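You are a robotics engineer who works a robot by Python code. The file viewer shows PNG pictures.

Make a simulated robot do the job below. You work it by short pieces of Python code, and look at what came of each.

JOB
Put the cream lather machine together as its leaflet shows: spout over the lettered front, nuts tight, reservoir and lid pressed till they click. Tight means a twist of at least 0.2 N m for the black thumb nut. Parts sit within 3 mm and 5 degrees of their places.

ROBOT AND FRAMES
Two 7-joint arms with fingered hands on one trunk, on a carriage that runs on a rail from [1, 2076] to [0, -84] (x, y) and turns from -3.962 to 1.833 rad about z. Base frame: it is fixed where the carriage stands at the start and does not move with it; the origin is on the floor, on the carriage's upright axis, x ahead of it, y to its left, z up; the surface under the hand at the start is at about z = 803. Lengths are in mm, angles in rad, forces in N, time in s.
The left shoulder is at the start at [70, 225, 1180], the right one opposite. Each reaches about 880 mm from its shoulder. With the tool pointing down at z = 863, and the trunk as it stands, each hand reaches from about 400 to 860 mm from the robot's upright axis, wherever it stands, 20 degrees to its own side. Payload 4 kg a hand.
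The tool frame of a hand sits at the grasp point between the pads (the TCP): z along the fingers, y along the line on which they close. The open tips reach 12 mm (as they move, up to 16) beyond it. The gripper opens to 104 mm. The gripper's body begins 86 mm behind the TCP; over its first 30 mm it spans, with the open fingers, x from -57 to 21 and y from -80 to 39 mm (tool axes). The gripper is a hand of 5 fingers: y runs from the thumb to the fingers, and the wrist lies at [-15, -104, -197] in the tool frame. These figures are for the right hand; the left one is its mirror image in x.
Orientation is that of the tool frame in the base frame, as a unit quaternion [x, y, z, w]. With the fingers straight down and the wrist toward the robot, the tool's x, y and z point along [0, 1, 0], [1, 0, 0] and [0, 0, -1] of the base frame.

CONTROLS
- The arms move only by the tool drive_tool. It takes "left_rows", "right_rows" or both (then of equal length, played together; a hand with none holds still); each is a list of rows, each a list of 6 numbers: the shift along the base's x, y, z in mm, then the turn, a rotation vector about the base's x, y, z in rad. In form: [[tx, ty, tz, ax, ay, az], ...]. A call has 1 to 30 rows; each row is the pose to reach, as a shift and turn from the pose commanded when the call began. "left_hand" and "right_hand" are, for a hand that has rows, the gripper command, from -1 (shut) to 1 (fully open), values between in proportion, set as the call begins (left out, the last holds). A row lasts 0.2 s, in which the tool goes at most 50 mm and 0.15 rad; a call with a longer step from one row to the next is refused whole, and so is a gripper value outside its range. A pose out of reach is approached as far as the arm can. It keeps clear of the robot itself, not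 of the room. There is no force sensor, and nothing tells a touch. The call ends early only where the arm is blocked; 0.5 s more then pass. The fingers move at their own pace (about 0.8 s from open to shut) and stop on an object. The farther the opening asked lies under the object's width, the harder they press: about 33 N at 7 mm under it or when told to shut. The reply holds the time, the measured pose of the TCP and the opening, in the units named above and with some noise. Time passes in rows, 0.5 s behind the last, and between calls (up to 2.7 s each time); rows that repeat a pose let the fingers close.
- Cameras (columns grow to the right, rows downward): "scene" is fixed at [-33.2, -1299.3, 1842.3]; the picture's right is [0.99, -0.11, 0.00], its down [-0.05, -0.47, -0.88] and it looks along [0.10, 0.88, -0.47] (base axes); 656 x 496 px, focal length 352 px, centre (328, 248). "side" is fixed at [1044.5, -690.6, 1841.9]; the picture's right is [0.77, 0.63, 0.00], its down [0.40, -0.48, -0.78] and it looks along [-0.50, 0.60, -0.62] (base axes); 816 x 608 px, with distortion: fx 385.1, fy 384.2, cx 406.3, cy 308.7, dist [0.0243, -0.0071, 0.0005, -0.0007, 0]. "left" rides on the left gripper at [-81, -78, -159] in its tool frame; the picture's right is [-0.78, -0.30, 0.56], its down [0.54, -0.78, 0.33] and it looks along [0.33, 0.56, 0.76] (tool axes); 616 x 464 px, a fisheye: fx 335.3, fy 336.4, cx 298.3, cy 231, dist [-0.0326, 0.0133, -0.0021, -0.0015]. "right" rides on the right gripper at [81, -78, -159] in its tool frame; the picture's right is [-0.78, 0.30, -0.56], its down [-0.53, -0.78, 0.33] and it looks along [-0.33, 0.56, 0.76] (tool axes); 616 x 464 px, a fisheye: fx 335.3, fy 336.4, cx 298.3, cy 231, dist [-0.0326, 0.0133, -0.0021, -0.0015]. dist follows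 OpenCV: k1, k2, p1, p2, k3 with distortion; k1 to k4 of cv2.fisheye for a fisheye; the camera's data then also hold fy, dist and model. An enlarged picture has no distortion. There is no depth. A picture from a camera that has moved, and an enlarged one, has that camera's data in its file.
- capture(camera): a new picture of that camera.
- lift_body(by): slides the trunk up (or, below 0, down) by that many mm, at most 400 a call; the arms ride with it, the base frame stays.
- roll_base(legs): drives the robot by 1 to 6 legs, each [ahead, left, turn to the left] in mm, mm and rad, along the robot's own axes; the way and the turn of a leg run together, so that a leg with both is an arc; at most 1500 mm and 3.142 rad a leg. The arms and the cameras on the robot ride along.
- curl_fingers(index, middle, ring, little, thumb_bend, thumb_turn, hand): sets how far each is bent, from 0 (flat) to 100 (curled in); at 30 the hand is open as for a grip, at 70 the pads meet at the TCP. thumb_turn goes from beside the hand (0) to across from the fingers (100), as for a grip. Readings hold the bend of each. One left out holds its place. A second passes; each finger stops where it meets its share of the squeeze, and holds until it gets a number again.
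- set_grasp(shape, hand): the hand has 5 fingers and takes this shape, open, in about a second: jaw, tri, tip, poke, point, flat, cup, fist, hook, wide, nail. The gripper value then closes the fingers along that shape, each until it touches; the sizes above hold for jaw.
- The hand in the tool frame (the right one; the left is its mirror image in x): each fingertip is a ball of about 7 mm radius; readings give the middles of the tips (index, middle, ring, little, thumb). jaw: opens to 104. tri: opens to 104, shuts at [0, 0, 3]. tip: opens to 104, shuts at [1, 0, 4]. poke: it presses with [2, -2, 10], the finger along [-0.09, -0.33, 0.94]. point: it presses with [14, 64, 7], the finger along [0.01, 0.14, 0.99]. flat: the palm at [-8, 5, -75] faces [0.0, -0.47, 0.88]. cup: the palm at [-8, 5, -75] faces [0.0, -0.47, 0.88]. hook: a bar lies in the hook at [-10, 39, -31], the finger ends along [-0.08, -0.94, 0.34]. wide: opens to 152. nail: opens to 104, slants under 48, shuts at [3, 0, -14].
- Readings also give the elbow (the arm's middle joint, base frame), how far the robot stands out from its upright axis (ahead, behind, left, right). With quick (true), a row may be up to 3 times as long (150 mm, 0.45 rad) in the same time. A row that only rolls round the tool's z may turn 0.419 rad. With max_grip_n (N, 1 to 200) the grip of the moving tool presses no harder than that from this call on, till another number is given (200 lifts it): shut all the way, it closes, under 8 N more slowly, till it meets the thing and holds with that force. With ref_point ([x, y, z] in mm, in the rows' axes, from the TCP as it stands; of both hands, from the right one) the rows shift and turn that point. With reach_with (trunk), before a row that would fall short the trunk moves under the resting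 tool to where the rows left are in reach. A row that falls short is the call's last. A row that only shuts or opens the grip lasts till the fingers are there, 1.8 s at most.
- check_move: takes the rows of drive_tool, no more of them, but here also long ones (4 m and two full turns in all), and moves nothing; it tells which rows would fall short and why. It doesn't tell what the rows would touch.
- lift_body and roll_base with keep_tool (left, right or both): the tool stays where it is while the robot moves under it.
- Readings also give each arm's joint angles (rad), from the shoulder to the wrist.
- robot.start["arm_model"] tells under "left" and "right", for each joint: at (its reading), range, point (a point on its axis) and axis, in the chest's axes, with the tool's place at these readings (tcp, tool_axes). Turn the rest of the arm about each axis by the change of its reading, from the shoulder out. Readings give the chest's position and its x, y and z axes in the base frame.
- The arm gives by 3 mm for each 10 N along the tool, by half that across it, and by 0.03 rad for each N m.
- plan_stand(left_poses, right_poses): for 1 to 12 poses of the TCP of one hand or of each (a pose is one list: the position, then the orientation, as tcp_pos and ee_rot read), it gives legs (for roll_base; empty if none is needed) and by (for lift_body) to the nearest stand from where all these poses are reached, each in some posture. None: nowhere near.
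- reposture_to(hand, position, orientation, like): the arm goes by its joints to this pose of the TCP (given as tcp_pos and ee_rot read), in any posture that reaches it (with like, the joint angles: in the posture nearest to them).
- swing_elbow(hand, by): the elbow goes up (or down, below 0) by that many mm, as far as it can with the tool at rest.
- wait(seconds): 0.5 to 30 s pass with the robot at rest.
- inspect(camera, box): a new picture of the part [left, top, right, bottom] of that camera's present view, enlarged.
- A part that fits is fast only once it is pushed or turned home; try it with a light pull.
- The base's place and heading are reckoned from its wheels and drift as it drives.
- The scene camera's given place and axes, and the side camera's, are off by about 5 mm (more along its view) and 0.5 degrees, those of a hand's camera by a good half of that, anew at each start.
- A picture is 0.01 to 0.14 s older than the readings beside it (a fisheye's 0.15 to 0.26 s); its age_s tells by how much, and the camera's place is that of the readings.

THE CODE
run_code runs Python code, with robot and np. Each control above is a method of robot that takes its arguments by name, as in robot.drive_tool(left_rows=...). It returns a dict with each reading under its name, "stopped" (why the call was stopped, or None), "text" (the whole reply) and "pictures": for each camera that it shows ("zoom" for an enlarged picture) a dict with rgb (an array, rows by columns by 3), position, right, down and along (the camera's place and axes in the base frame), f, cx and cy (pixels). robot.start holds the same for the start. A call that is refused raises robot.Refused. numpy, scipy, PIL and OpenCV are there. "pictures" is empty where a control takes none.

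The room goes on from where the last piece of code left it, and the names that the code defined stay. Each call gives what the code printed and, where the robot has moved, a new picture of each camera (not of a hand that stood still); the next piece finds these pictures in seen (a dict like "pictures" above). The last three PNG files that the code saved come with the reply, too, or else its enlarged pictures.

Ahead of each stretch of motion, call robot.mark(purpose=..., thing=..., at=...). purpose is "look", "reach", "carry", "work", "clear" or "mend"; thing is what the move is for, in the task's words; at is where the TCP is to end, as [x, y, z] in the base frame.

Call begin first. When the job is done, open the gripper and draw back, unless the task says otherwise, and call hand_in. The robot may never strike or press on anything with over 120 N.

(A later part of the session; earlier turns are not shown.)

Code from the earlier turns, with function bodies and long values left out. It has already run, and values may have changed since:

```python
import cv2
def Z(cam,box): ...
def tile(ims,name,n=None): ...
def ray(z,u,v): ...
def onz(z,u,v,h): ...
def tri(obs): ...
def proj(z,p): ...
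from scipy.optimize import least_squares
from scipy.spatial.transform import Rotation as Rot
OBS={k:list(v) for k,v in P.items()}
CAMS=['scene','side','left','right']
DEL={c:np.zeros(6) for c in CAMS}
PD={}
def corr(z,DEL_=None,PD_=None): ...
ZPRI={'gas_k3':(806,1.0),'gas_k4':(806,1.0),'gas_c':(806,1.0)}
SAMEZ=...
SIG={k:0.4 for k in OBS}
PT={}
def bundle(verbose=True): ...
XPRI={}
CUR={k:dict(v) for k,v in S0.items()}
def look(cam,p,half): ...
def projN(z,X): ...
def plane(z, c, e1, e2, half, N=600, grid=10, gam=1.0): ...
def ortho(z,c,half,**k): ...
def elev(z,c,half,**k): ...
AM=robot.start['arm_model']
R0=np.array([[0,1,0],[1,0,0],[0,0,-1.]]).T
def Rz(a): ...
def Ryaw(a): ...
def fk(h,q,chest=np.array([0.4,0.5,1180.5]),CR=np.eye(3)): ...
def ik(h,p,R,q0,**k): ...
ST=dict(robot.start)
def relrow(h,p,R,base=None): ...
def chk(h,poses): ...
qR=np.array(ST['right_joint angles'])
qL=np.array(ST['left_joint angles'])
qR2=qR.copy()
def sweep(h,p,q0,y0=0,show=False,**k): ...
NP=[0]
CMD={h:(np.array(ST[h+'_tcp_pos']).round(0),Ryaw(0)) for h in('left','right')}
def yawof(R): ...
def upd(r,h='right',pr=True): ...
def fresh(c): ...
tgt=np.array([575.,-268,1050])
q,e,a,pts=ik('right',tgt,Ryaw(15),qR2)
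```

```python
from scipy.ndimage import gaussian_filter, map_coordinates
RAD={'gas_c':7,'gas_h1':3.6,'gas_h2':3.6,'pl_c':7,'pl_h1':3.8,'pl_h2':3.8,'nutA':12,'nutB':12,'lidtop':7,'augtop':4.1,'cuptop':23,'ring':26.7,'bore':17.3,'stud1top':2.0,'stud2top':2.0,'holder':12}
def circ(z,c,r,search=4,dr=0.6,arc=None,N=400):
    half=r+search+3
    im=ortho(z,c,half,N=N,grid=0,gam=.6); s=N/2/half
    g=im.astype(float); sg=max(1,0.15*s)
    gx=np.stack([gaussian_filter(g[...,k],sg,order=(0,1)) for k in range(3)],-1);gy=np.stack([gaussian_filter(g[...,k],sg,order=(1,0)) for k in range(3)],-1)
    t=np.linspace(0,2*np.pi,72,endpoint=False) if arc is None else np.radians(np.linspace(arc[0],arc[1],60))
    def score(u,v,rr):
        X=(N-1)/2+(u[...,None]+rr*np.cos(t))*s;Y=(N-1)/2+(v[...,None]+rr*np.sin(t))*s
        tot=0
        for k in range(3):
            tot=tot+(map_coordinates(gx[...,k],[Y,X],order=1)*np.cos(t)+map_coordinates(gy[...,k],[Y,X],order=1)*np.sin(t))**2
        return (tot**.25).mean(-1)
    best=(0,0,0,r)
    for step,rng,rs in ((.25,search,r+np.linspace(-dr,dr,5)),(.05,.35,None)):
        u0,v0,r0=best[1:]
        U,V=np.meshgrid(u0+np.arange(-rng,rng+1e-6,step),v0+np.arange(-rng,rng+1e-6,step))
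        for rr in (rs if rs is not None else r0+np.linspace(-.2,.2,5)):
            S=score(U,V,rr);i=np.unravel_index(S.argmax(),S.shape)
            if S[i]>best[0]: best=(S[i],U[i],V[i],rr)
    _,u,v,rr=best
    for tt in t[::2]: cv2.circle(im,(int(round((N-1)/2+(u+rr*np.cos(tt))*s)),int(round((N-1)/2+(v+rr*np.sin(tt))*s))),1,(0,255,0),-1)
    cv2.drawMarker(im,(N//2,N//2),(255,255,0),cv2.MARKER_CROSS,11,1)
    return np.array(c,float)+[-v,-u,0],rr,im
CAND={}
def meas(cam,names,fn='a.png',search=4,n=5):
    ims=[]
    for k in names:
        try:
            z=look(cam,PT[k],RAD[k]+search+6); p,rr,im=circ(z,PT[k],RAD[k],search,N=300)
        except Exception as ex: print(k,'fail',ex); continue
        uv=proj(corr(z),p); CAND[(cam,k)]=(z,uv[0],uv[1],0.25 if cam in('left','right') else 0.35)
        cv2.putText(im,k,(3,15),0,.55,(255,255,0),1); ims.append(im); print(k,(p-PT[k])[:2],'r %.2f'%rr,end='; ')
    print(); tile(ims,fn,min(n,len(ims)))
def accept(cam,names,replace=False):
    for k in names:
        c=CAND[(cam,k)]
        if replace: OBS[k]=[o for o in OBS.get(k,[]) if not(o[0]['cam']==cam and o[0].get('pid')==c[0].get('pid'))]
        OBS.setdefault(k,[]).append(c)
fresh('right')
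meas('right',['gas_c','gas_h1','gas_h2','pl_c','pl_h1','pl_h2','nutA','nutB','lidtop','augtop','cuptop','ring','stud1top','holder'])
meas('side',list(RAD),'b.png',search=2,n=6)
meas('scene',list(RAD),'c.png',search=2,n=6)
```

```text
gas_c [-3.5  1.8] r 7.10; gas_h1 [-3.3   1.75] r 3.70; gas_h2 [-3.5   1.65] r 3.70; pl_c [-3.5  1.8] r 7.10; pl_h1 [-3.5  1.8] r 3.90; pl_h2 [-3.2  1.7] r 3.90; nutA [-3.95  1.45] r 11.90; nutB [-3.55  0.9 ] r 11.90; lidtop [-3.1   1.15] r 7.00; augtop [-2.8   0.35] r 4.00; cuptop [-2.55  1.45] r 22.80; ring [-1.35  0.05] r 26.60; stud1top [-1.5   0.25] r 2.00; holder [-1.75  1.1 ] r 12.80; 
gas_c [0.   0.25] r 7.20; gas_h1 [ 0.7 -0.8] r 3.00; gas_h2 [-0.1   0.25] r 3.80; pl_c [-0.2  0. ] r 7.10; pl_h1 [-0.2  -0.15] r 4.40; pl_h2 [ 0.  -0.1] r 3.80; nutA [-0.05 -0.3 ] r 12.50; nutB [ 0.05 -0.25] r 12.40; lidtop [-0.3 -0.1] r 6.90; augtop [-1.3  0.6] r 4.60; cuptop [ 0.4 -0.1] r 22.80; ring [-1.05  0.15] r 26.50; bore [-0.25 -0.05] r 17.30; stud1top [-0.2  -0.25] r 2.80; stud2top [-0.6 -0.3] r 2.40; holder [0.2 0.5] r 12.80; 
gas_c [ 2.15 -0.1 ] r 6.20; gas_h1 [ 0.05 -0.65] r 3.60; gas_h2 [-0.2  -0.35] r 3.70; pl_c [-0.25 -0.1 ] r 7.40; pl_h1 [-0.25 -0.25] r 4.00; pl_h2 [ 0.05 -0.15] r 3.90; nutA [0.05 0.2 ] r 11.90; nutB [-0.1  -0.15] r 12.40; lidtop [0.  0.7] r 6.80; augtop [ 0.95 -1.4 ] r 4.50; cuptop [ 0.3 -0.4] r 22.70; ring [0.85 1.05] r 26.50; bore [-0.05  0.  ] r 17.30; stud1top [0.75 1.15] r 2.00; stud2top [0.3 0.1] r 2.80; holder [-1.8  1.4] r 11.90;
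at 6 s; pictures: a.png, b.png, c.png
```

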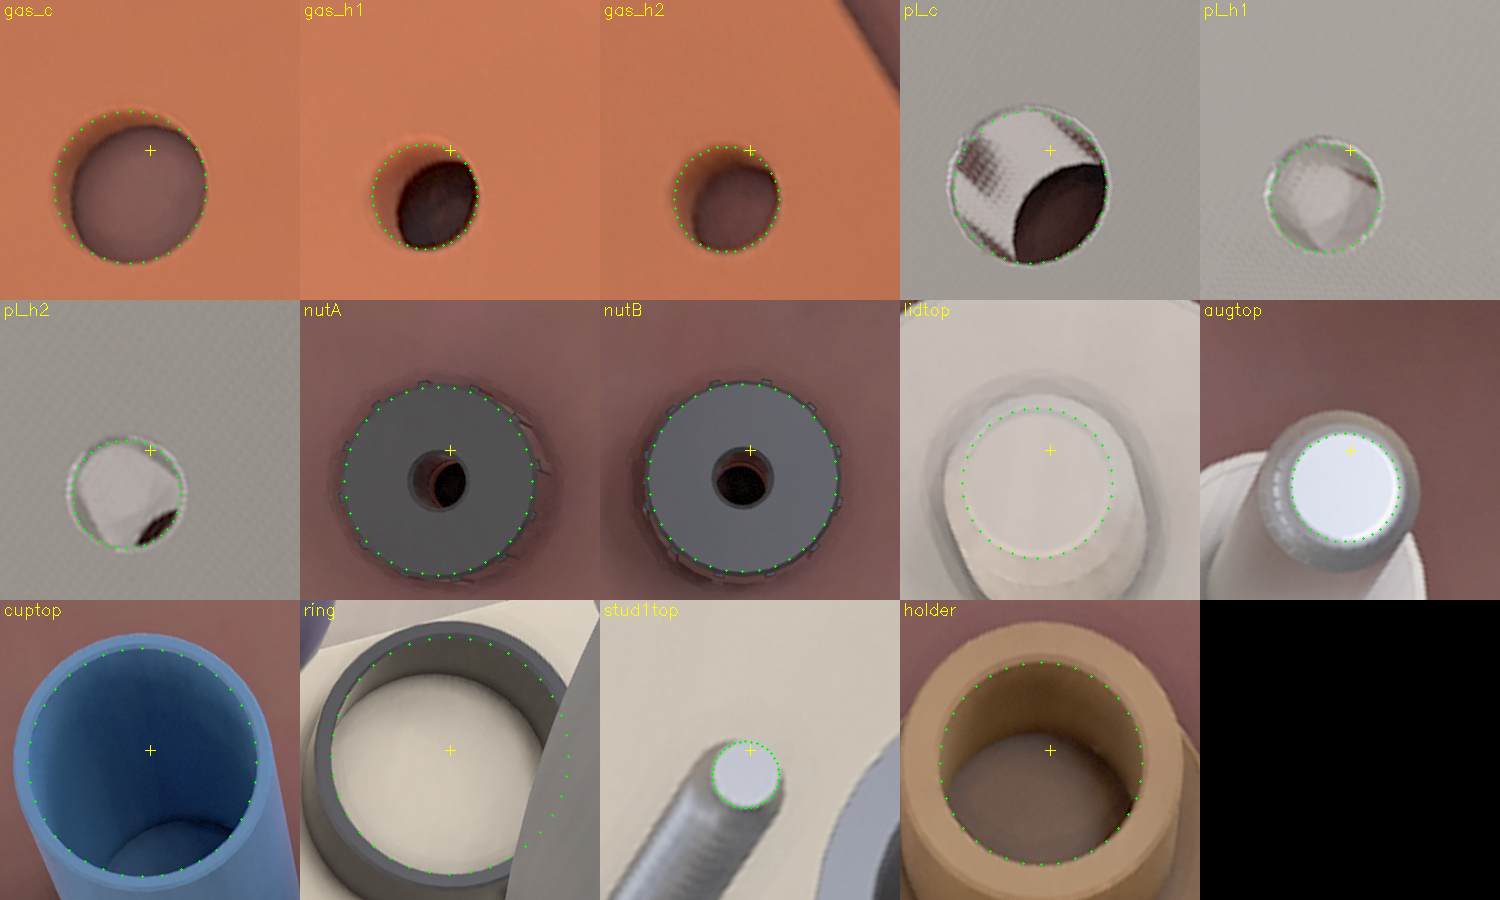

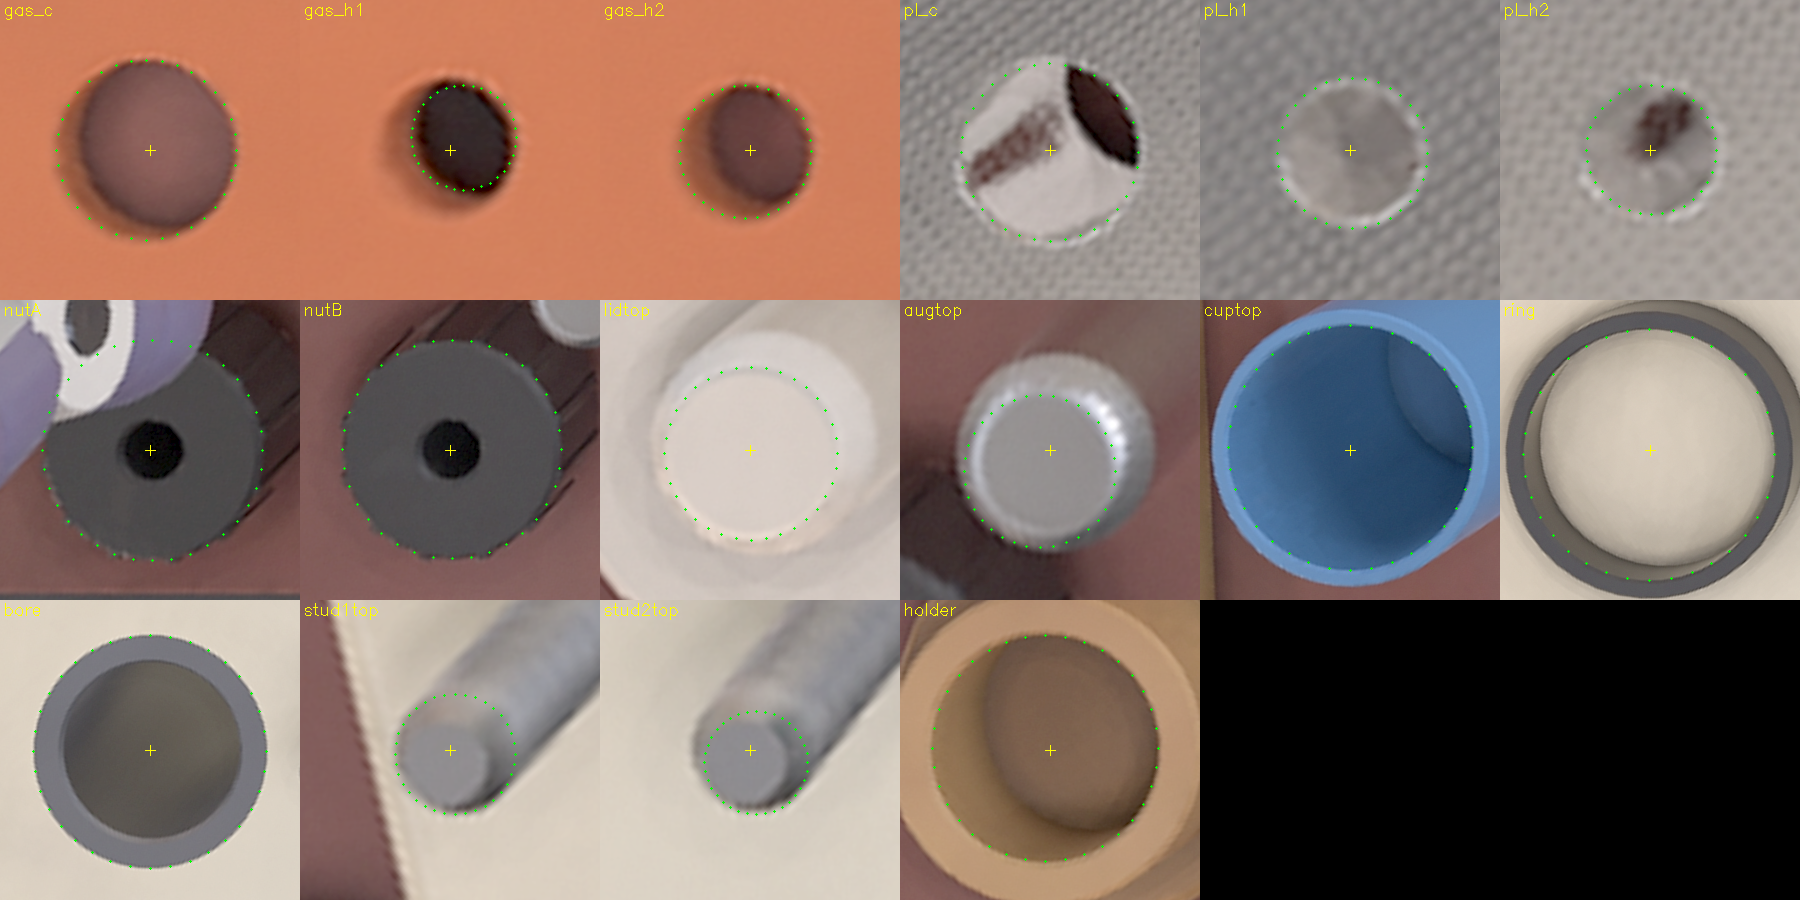

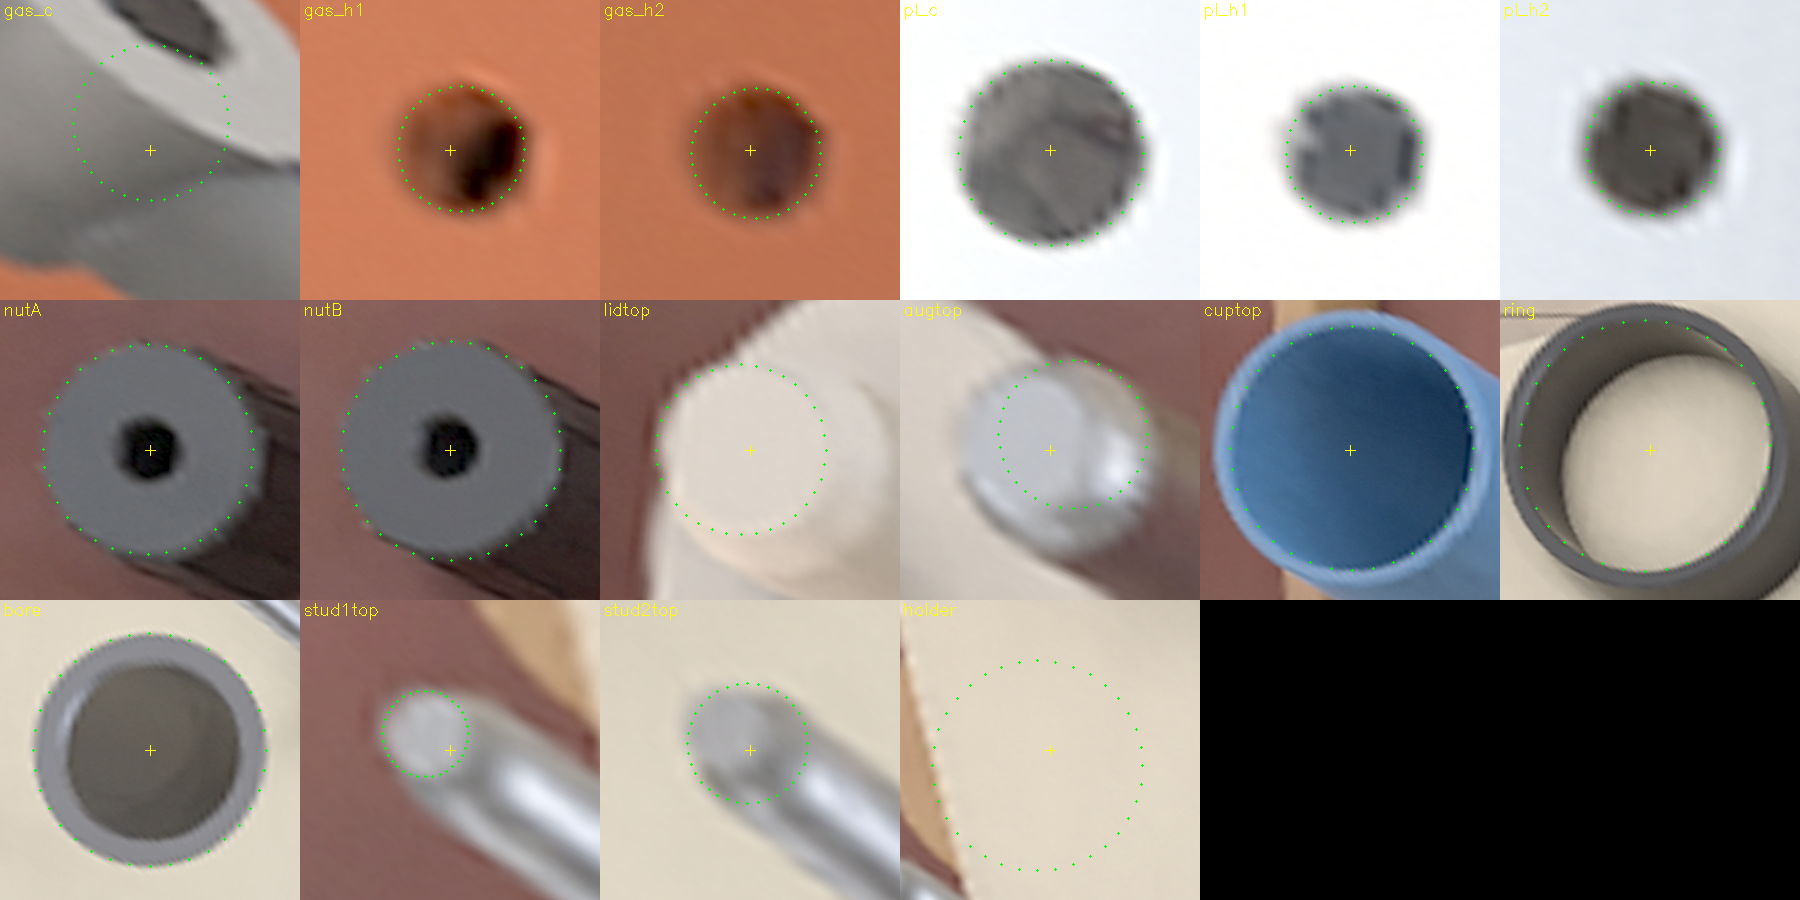

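```python
import inspect as _i
def manual(cam,k,dx,dy,s=0.3):
    z=CAND[(cam,k)][0]; uv=proj(corr(z),PT[k]+[dx,dy,0]); CAND[(cam,k)]=(z,uv[0],uv[1],s)
manual('side','augtop',-.73,.12);manual('side','stud1top',-.56,.05);manual('side','stud2top',-.65,.1)
manual('scene','stud2top',1.07,.93);manual('scene','augtop',1.1,1.3)
accept('right',['gas_c','gas_h1','gas_h2','pl_c','pl_h1','pl_h2','nutA','nutB','lidtop','augtop','cuptop','ring','stud1top','holder'])
accept('side',['gas_c','gas_h2','pl_c','pl_h1','pl_h2','nutA','nutB','lidtop','augtop','cuptop','ring','bore','stud1top','stud2top','holder'],True)
accept('scene',['gas_h1','gas_h2','pl_c','pl_h1','pl_h2','nutA','nutB','augtop','cuptop','ring','bore','stud1top','stud2top'],True)
ims=[]
for k in RAD:
    for j,o in enumerate(OBS[k]):
        if o[0].get('pid') in('r0','l0') and len(o)==3:
            c=onz(corr(o[0]),o[1],o[2],PT[k][2]); p,rr,im=circ(o[0],c,RAD[k],1.2,dr=.3,N=200); uv=proj(corr(o[0]),p)
            OBS[k][j]=(o[0],uv[0],uv[1],0.45); ims.append(im)
tile(ims,'a.png',7)
PSIG={'r0':np.array([.004]*3+[1.]*3),'l0':np.array([.004]*3+[1.]*3)}
def bundle(verbose=True,sp0=(.0025,.5)):
    names=[k for k in OBS if len(OBS[k])>=2]
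    pids=sorted({o[0]['pid'] for k in names for o in OBS[k] if o[0].get('pid')})
    rows=[]
    for i,k in enumerate(names):
        for o in OBS[k]:
            z=o[0]; R=np.array([z['right'],z['down'],z['along']]).T
            U,_,Vt=np.linalg.svd(R);Rn=U@Vt
            c,d=ray(z,o[1],o[2])
            rows.append((i,CAMS.index(z['cam']),pids.index(z['pid']) if z.get('pid') else -1,c,Rn,Rn.T@d,(o[3] if len(o)>3 else 1.5*SIG.get(k,0.4))))
    I=np.array([r[0] for r in rows]);C=np.array([r[1] for r in rows]);Q=np.array([r[2] for r in rows])
    Oo=np.array([r[3] for r in rows]);RR=np.array([r[4] for r in rows]);DD=np.array([r[5] for r in rows]);SG=np.array([r[6] for r in rows])
    x0=np.concatenate([np.concatenate([DEL[c] for c in CAMS]),np.concatenate([PD.get(p,np.zeros(6)) for p in pids]),np.concatenate([PT[k] if k in PT else tri([(corr(o[0]),o[1],o[2]) for o in OBS[k]])[0] for k in names])])
    sc=np.array([[.007]*3+[4,4,7]]*2+[[.004]*3+[2.5,2.5,3.5]]*2).ravel()
    sp=np.array([PSIG.get(p,[sp0[0]]*3+[sp0[1]]*3) for p in pids])
    def un(x): return x[:24].reshape(4,6),np.vstack([x[24:24+6*len(pids)].reshape(-1,6),np.zeros((1,6))]),x[24+6*len(pids):].reshape(-1,3)
    def ob(x):
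        D,Pd,X=un(x); d=D[C]+Pd[Q]
        o=Oo+np.einsum('nij,nj->ni',RR,d[:,3:]); v=np.einsum('nij,nj->ni',RR,Rot.from_rotvec(d[:,:3]).apply(DD))
        return np.cross(X[I]-o,v)
    ix={k:i for i,k in enumerate(names)}
    def f(x):
        D,Pd,X=un(x)
        r=[(ob(x)/SG[:,None]).ravel(),x[:24]/sc,(Pd[:-1]/sp).ravel()]
        for k,(h,s) in ZPRI.items():
            if k in ix: r.append([(X[ix[k],2]-h)/s])
        for g in SAMEZ:
            zz=np.array([X[ix[k],2] for k in g if k in ix])
            if len(zz)>1: r.append((zz-zz.mean())/0.3)
        for k,(p,s) in XPRI.items():
            if k in ix: r.append((X[ix[k]]-p)/s)
        return np.concatenate(r)
    s=least_squares(f,x0,x_scale='jac',max_nfev=15)
    D,Pd,X=un(s.x); cov=np.linalg.pinv(s.jac.T@s.jac,rcond=1e-14); sd=np.sqrt(np.diag(cov))
    for i,c in enumerate(CAMS): DEL[c]=D[i].copy()
    for i,p in enumerate(pids): PD[p]=Pd[i].copy()
    e=np.linalg.norm(ob(s.x),axis=1)
    for i,k in enumerate(names):
        PT[k]=X[i].copy()
        if verbose is True or (verbose and k in verbose): print(k,X[i],'sd',un(sd)[2][i].round(1),'res',e[I==i].round(1))
    for c in CAMS[:2]+CAMS[3:]: print(c,DEL[c][:3]*1000,DEL[c][3:])
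    for p in sorted(pids,key=lambda s:int(s[1:]))[-3:]: print(p,PD[p][:3]*1000,PD[p][3:])
    print('cost %.1f'%s.cost,'n',len(rows))
bundle(list(RAD))
```

```text
gas_c [704.5   56.88 806.02] sd [2.4 2.2 0.6] res [0.2 0.1 0.3 0.1 0. ]
gas_h1 [685.6   87.3  806.06] sd [2.4 2.3 0.6] res [0.2 0.2 0.2 0.1 0.2]
gas_h2 [723.28  26.35 805.99] sd [2.4 2.2 0.6] res [0.2 0.1 0.1 0.  0.1]
pl_c [614.27 -58.09 829.1 ] sd [2.2 2.  0.7] res [0.  0.3 0.  0.2 0. ]
pl_h1 [612.74 -22.22 829.08] sd [2.3 2.1 0.7] res [0.1 0.3 0.  0.2 0. ]
pl_h2 [615.79 -93.92 829.15] sd [2.2 2.  0.7] res [0.1 0.3 0.1 0.2 0. ]
nutA [ 501.78 -142.66  819.4 ] sd [2.2 2.  0.9] res [0.3 0.2 0.1 0.1 0.1]
nutB [ 523.1  -223.95  819.3 ] sd [2.2 2.  0.9] res [0.2 0.  0.  0.1]
lidtop [ 604.93 -171.87  830.62] sd [2.2 2.  0.8] res [0.1 0.3 0.4 0.1 0. ]
augtop [ 573.38 -268.31  886.86] sd [2.1 1.9 0.9] res [0.4 0.2 0.1 0.2]
cuptop [ 708.2  -142.7   862.76] sd [2.3 2.  0.7] res [0.  0.2 0.  0.  0. ]
stud1top [ 648.81 -326.94  934.6 ] sd [2.1 1.9 0.9] res [0.1 0.1 0.1 0.3]
stud2top [ 666.8 -396.4  934.6] sd [2.1 2.  0.9] res [0.2 0.1 0.1]
bore [ 657.72 -361.6   903.6 ] sd [2.2 2.  0.9] res [0.1 0.1 0. ]
ring [ 732.9  -341.95  912.89] sd [2.2 2.  0.9] res [0.1 0.1 0.  0. ]
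holder [ 747.76 -225.36  822.84] sd [2.3 2.  0.9] res [0.3 0.1 0.1 0.1]
scene [6.18 7.17 1.04] [ 0.18 -1.55 -6.87]
side [ 1.47 -1.28  4.27] [-1.4  -1.02  6.67]
right [ 0.24 -1.38 -1.74] [0.19 1.44 5.15]
l0 [-1.6  -2.8   0.34] [0.04 0.18 0.18]
r0 [-1.64 -3.75 -1.94] [ 0.04 -0.06 -1.12]
r3 [0.73 0.93 0.08] [-0.    0.07  0.38]
cost 28.7 n 131
at 6 s; pictures: a.png
```

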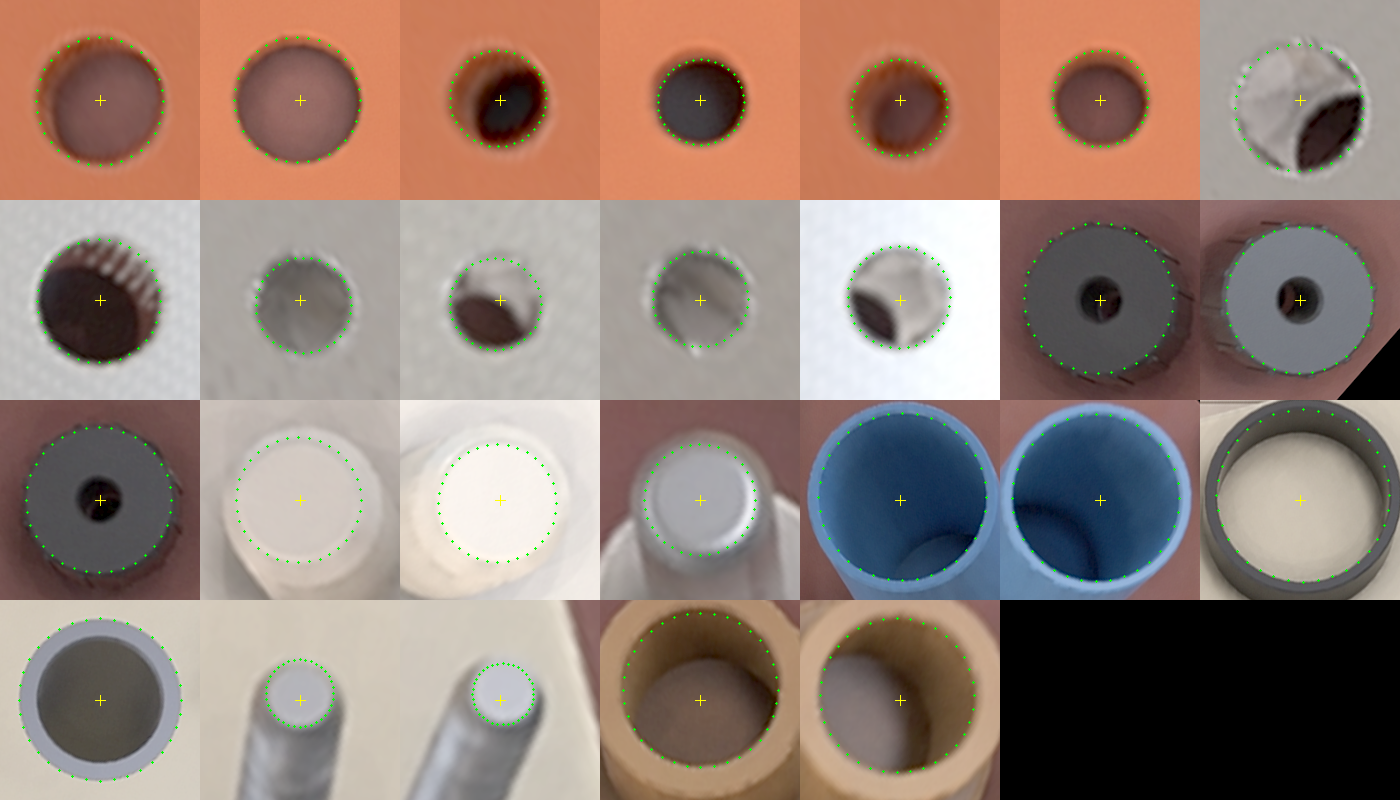

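```python
from scipy.spatial.transform import Slerp
def path(h,wps,v=35.,w=0.13,ease=True,blend=0,nmin=1):
    """wps: list of (p,R or yaw). returns list of absolute poses"""
    ps=[CMD[h][0]]+[np.array(p,float) for p,_ in wps]; Rs=[CMD[h][1]]+[R if isinstance(R,np.ndarray) else Ryaw(R) for _,R in wps]
    rr=Rot.from_matrix(np.array(Rs))
    seg=[max(np.linalg.norm(ps[i+1]-ps[i])/v,(rr[i+1]*rr[i].inv()).magnitude()/w,1e-6) for i in range(len(wps))]
    T=np.concatenate([[0],np.cumsum(seg)]);L=T[-1]
    n=max(nmin,int(np.ceil(L+(1.5 if ease and L>1 else 0))))
    wt=np.ones(n)
    if ease and n>=3:
        wt[0]=.5;wt[-1]=.35
        if n>=5: wt[-2]=.7
    s=np.cumsum(wt)/wt.sum()*L; s[-1]=L; sl=Slerp(T,rr); ps=np.array(ps)
    pos=lambda x:np.array([np.interp(x,T,ps[:,k]) for k in range(3)])
    out=[]
    for x in s:
        b=min(blend,x,L-x)
        p=np.mean([pos(x+d) for d in np.linspace(-b,b,9)],0) if b>0 else pos(x)
        out.append((p,sl(min(x,L)).as_matrix()))
    return out
def play(poses,h='right',grip=None,force=None,pr=True,other=None,**kw):
    a={h+'_rows':[relrow(h,p,R,CMD[h]) for p,R in poses]}
    if grip is not None: a[h+'_hand']=float(grip)
    if force is not None: a['max_grip_n']=force
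    if other:
        h2,p2=other; p2=list(p2)+[p2[-1]]*(len(poses)-len(p2)); assert len(p2)==len(poses)
        a[h2+'_rows']=[relrow(h2,p,R,CMD[h2]) for p,R in p2]
    r=robot.drive_tool(**a,**kw); upd(r,h,pr)
    CMD[h]=poses[-1]
    if other: CMD[h2]=p2[-1]
    if r.get('stopped'): print('!!!',r['text'][:600])
    elif pr: print(' err',np.array(ST[h+'_tcp_pos'])-CMD[h][0],Rot.from_matrix(Rot.from_quat(ST[h+'_ee_rot']).as_matrix()@CMD[h][1].T).as_rotvec()*1000)
    return r
def go(wps,h='right',grip=None,force=None,hold=0,pre=0,pr=True,**k):
    ps=path(h,wps,**k); return play([CMD[h]]*pre+ps+[ps[-1]]*hold,h,grip,force,pr)
def gv(mm,full=104): return 2*mm/full-1
def toolpose(h='right'): return np.array(ST[h+'_tcp_pos']),Rot.from_quat(ST[h+'_ee_rot']).as_matrix()
def tipsW(h='right'):
    p,R=toolpose(h); return p+np.array(ST[h+'_fingertips'])@R.T
def ball(z,im,c,r,col=(0,255,0)):
    zc_=corr(z);d=c-zc_['position'];d/=np.linalg.norm(d);a=np.cross(d,[0,0,1.]);a/=np.linalg.norm(a);b=np.cross(d,a)
    t=np.linspace(0,2*np.pi,36,endpoint=False)
    for u in projN(zc_,c+r*(np.cos(t)[:,None]*a+np.sin(t)[:,None]*b)): cv2.circle(im,(int(round(u[0])),int(round(u[1]))),1,col,-1)
def view(cam,c,half,tips=True,N=600,gam=.8,h='right'):
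    z=look(cam,c,half*1.25); zc_=corr(z); c=np.array(c,float)
    d=c-zc_['position'];D=np.linalg.norm(d);d/=D;a=np.cross(d,[0,0,1.]);a/=np.linalg.norm(a);b=np.cross(a,d)
    im=plane(z,c,a,b,half,N=N,grid=0,gam=gam)
    vz={'position':zc_['position'],'right':a,'down':-b,'along':d,'f':D*N/2/half,'cx':(N-1)/2,'cy':(N-1)/2}
    if tips:
        t=np.linspace(0,2*np.pi,30,endpoint=False)
        for w in tipsW(h):
            for u in projN(vz,w+7*(np.cos(t)[:,None]*a+np.sin(t)[:,None]*b)): cv2.circle(im,(int(round(u[0])),int(round(u[1]))),1,(0,255,0),-1)
    VZ[cam]=(vz,z)
    return im
VZ={}
def views(c,half,fn='a.png',cams=('right','side','scene'),**k): tile([view(cm,c,half,**k) for cm in cams],fn)
A=PT['augtop']
go([([A[0],A[1],908],30)],grip=gv(36),v=35)
fresh('right')
views(toolpose()[0]+[0,0,-5],35,'a.png')
views(toolpose()[0]+[0,0,20],80,'b.png')
```

```text
t 8.0 stopped None tcp [572.3, -268.1, 908.7] yaw 30.0 z [0.005, 0.001, -1.0] open 32.4 tri
 tips [[9.6, 22.9, 3.5], [-8.8, 24.8, 3.6], [-25.4, -6.8, -55.5], [-37.1, -8.3, -61.4], [0.0, -24.1, 3.6]] bend [57.0, 57.0, 95.0, 96.0, 58.0, 100.0]
 q [1.185, 1.103, -1.3, 1.808, 1.262, -0.897, 0.208] elbow [229.7, -518.3, 1120.0] chest [0.2, -0.5, 1178.9]
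 err [-1.08  0.21  0.7 ] [ 1.46 -5.46 -0.03]
at 8 s; pictures: scene, right, side, a.png, b.png
```

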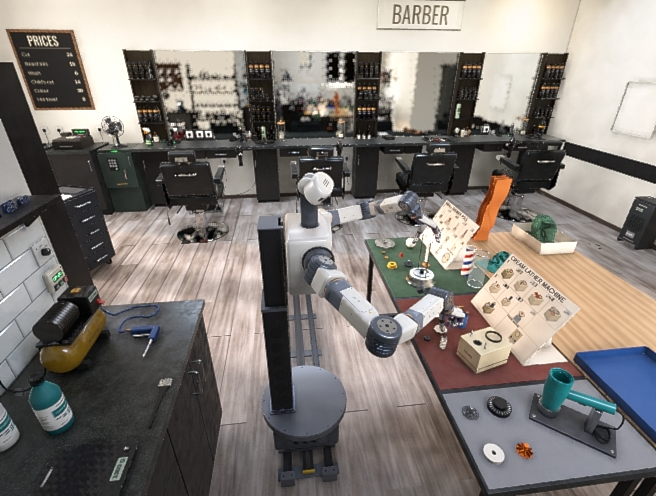

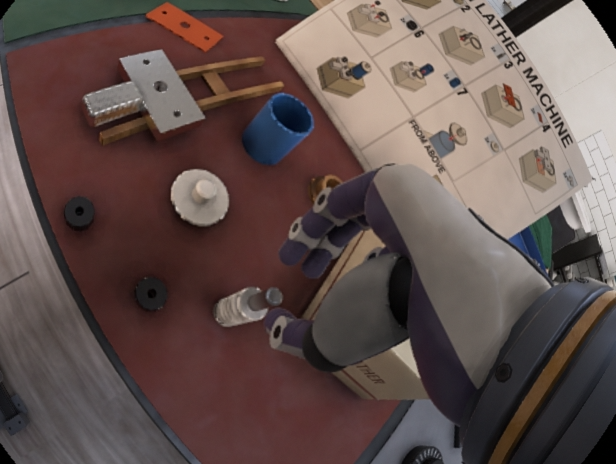

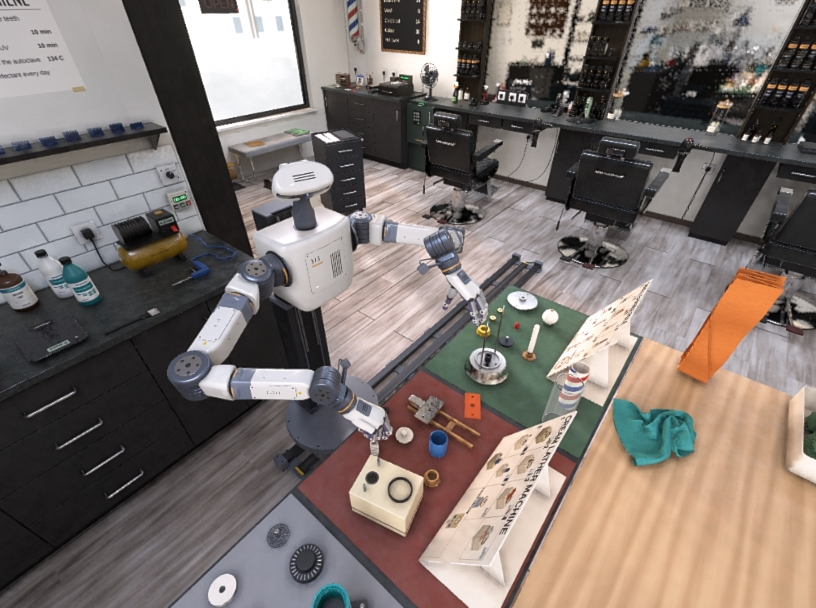

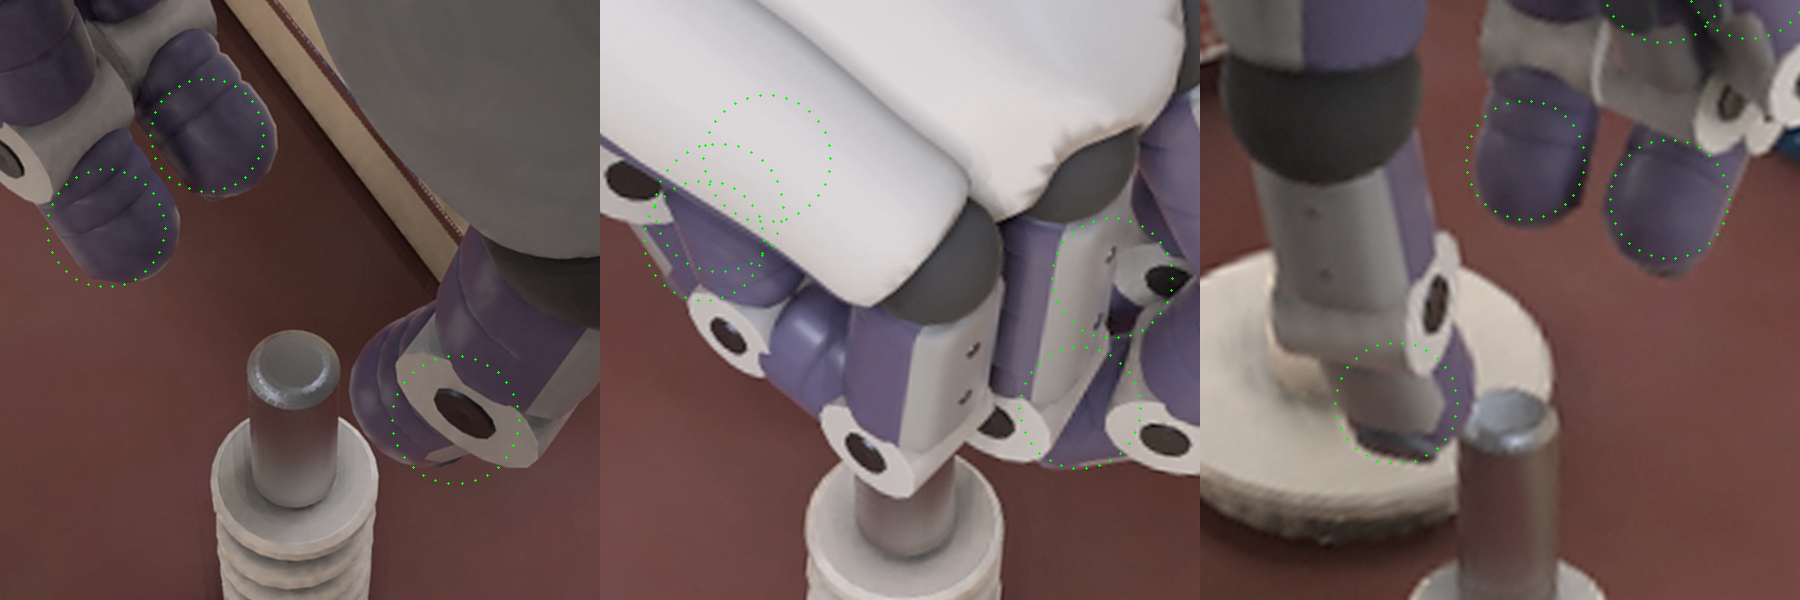

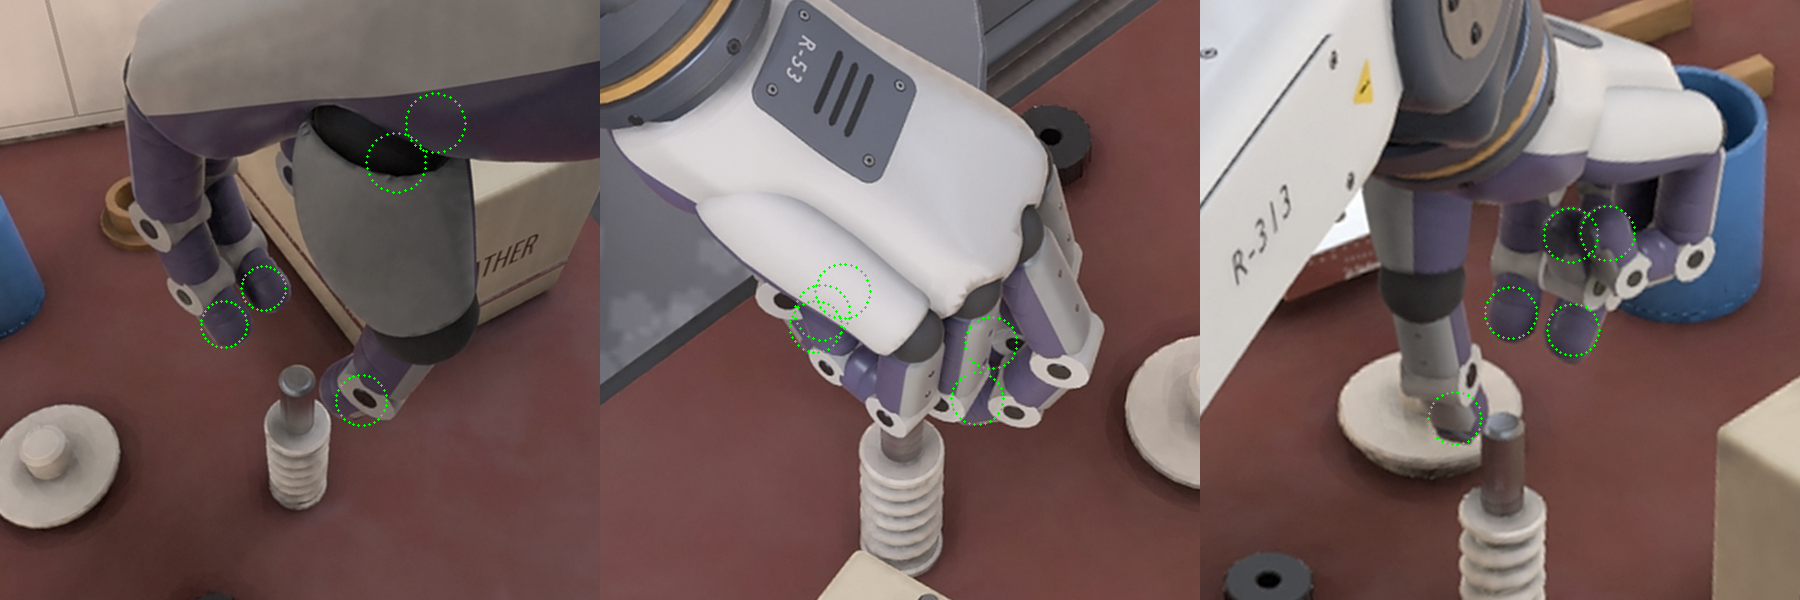

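```python
def vobs(cam,u,v,s=0.5):
    vz,z=VZ[cam]; o,d=ray(vz,u,v); uv=proj(corr(z),o+300*d); return (z,uv[0],uv[1],s)
meas('right',['pl_c','pl_h1','pl_h2','nutA','nutB','lidtop','augtop','cuptop','gas_c'],search=5)
tw=tipsW()
for cm in('right','scene'): view(cm,toolpose()[0]+[0,0,-5],35)
OBS['ix1']=[vobs('right',118,222),vobs('scene',1531-1200,168)];XPRI['ix1']=(tw[0],1.2)
OBS['mi1']=[vobs('right',215,137),vobs('scene',1665-1200,212)];XPRI['mi1']=(tw[1],1.2)
accept('right',['pl_c','pl_h1','pl_h2','nutA','nutB','lidtop','augtop','cuptop','gas_c'])
bundle(['augtop','bore','ix1','mi1','gas_c']);print(tw)
```

```text
pl_c [ 1.3 -1.3] r 7.20; pl_h1 [ 1.3 -1.6] r 3.90; pl_h2 [ 1.35 -0.95] r 3.90; nutA [ 2.05 -1.05] r 12.30; nutB [2.25 0.15] r 12.00; lidtop [ 1.5 -0.5] r 6.90; augtop [1.1  0.05] r 4.80; cuptop [ 0.9 -0.5] r 22.70; gas_c [ 1.2 -1.5] r 7.10; 
gas_c [705.7   59.26 806.06] sd [1.2 1.2 0.6] res [0.2 0.1 0.3 0.1 0.  0. ]
augtop [ 574.25 -266.96  886.67] sd [0.8 0.8 0.7] res [0.4 0.1 0.2 0.3 0.1]
bore [ 658.88 -360.45  903.65] sd [0.9 0.9 0.8] res [0.1 0.  0. ]
ix1 [ 587.84 -248.54  905.21] sd [0.8 0.8 0.7] res [0.1 0.2]
mi1 [ 597.87 -263.1   904.71] sd [0.8 0.8 0.7] res [0.1 0.1]
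scene [ 6.84  7.28 -0.55] [-0.98 -1.26 -9.29]
side [ 1.16 -0.36  2.58] [-1.19 -2.49  4.74]
right [ 1.17 -1.81 -1.4 ] [-0.26  0.3   3.73]
r0 [-1.38 -2.97 -2.05] [ 0.1   0.14 -0.86]
r3 [ 1.34  2.4  -0.16] [-0.14 -0.05  0.99]
r5 [-0.34 -1.95  0.41] [ 0.1   0.03 -0.7 ]
cost 34.8 n 144
[[ 587.35 -248.33  905.31]
 [ 598.2  -263.32  905.25]
 [ 578.81 -293.58  964.2 ]
 [ 583.33 -304.47  970.11]
 [ 551.45 -280.14  904.97]]
at 8 s; pictures: a.png
```

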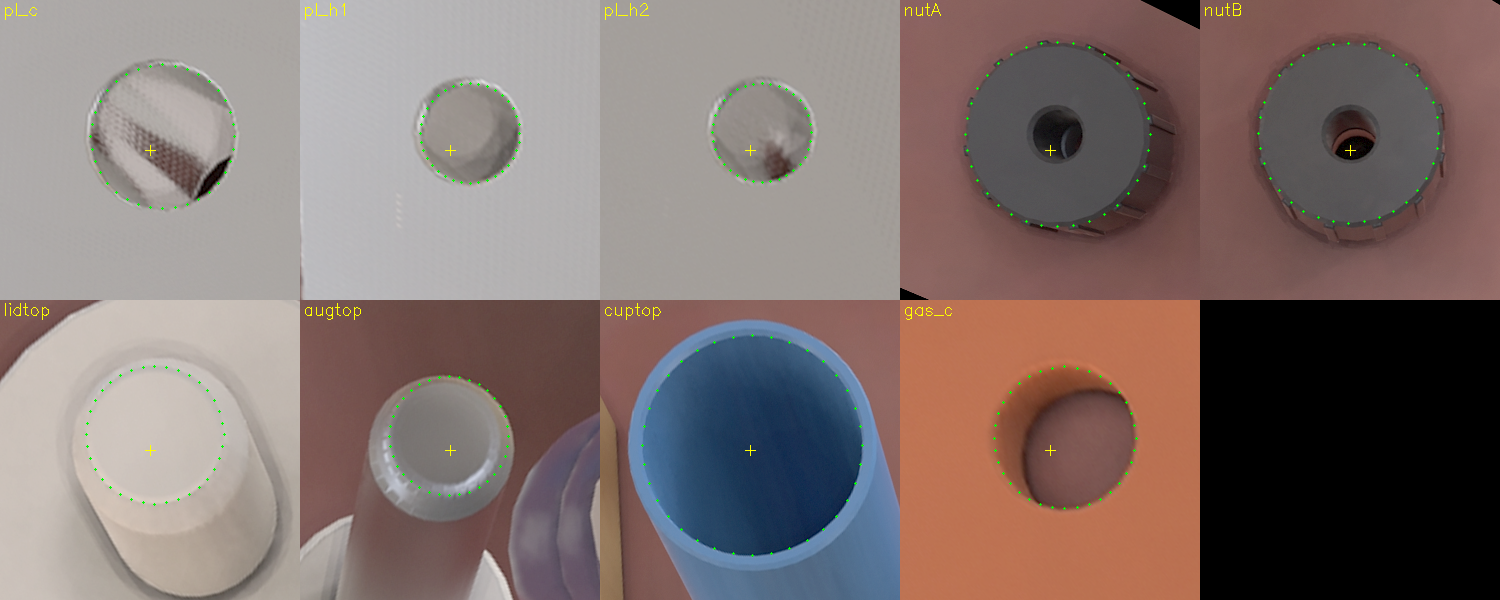

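```python
OBS['augtop'].pop()
robot.mark(purpose='reach',thing='auger',at=[573,-268,879])
go([([573.3,-268.0,879],30)],v=15)
play([CMD['right']],grip=-1,force=10)
fresh('right')
views(toolpose()[0]+[0,0,-15],55,'a.png')
```

```text
t 9.2 stopped None tcp [574.6, -267.7, 879.6] yaw 30.0 z [0.007, 0.0, -1.0] open 34.2 tri
 tips [[9.4, 24.4, 4.6], [-9.6, 24.2, 5.1], [-25.2, -7.9, -54.7], [-37.6, -7.7, -61.4], [0.2, -24.8, 3.0]] bend [56.0, 56.0, 95.0, 96.0, 57.0, 100.0]
 q [1.133, 1.089, -1.316, 1.784, 1.22, -0.84, 0.209] elbow [230.3, -515.9, 1108.4] chest [0.3, -0.5, 1178.9]
 err [1.3 0.3 0.6] [ 0.46 -7.2  -0.03]
t 10.9 stopped None tcp [574.4, -268.1, 879.6] yaw 30.0 z [0.005, 0.001, -1.0] open 2.9 tri
 tips [[9.2, 10.9, 4.3], [-9.2, 9.3, 3.7], [-25.2, -6.5, -56.3], [-35.9, -8.0, -63.4], [0.5, -7.9, 2.9]] bend [66.0, 68.0, 96.0, 97.0, 70.0, 100.0]
 q [1.133, 1.091, -1.316, 1.785, 1.22, -0.84, 0.211] elbow [231.1, -517.8, 1109.7] chest [0.3, -0.5, 1178.9]
 err [ 1.1 -0.1  0.6] [ 1.46 -5.46 -0.03]
at 11 s; pictures: scene, right, side, a.png
```

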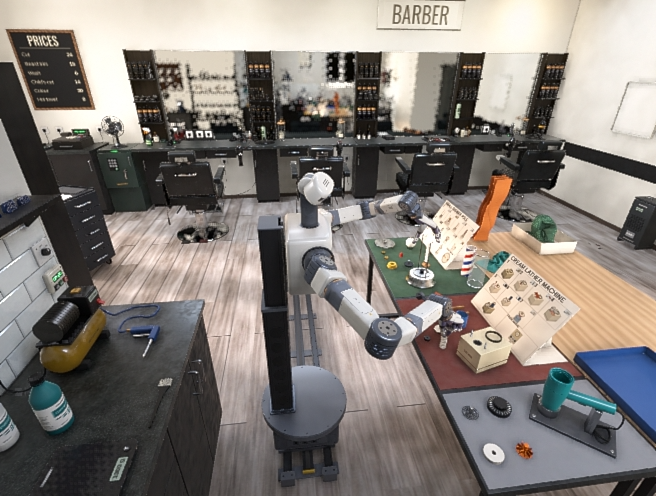

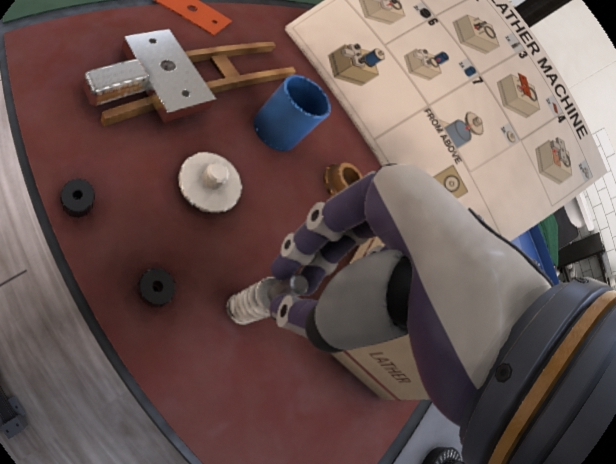

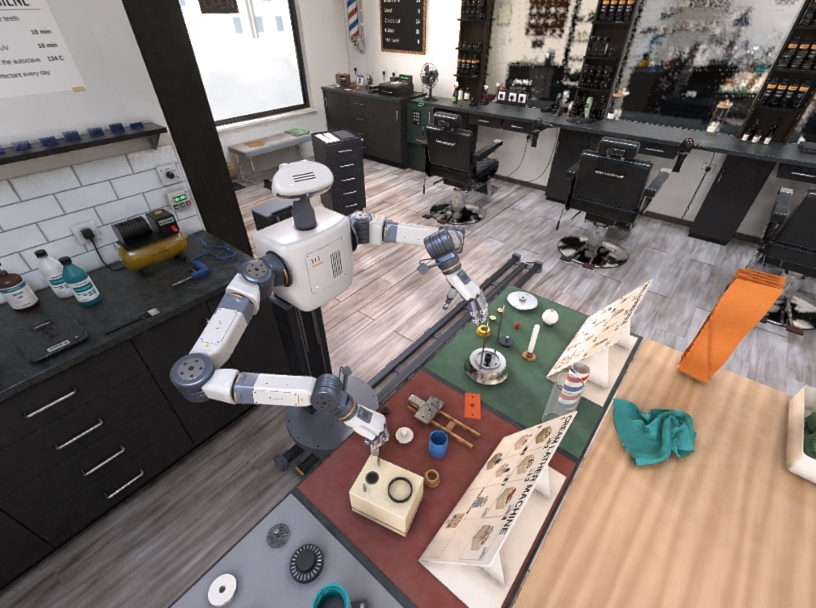

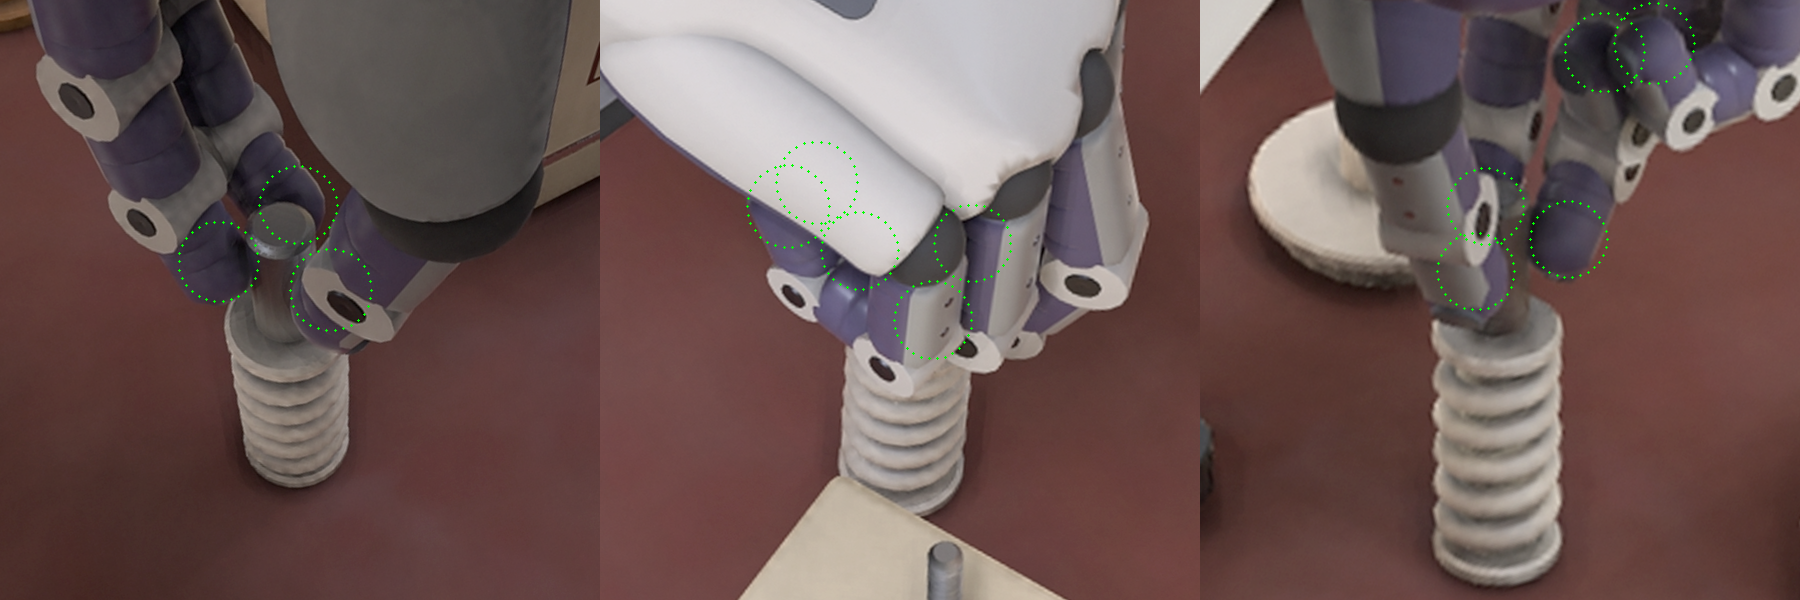

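```python
B=PT['bore']
robot.mark(purpose='carry',thing='auger',at=[658,-361,928])
go([([571,-270,1000],28),([618,-358,1002],20),([B[0]-1.5,B[1]-.5,990],15)],v=32,blend=0.6)
fresh('right')
views(toolpose()[0]+[0,0,-45],60,'a.png',tips=False)
```

```text
t 13.4 stopped None tcp [655.9, -360.0, 989.0] yaw 15.0 z [-0.004, 0.001, -1.0] open 1.8 tri
 tips [[9.2, 10.9, 4.3], [-9.0, 7.9, 3.6], [-25.2, -5.2, -65.6], [-37.1, -5.3, -71.5], [0.5, -7.9, 2.9]] bend [66.0, 70.0, 100.0, 100.0, 70.0, 100.0]
 q [1.347, 1.021, -1.211, 1.45, 1.342, -1.086, 0.154] elbow [262.8, -505.6, 1142.7] chest [-1.3, 0.5, 1177.0]
 err [-1.48  0.95 -1.  ] [ 0.85  4.39 -0.81]
at 13 s; pictures: scene, right, side, a.png
```

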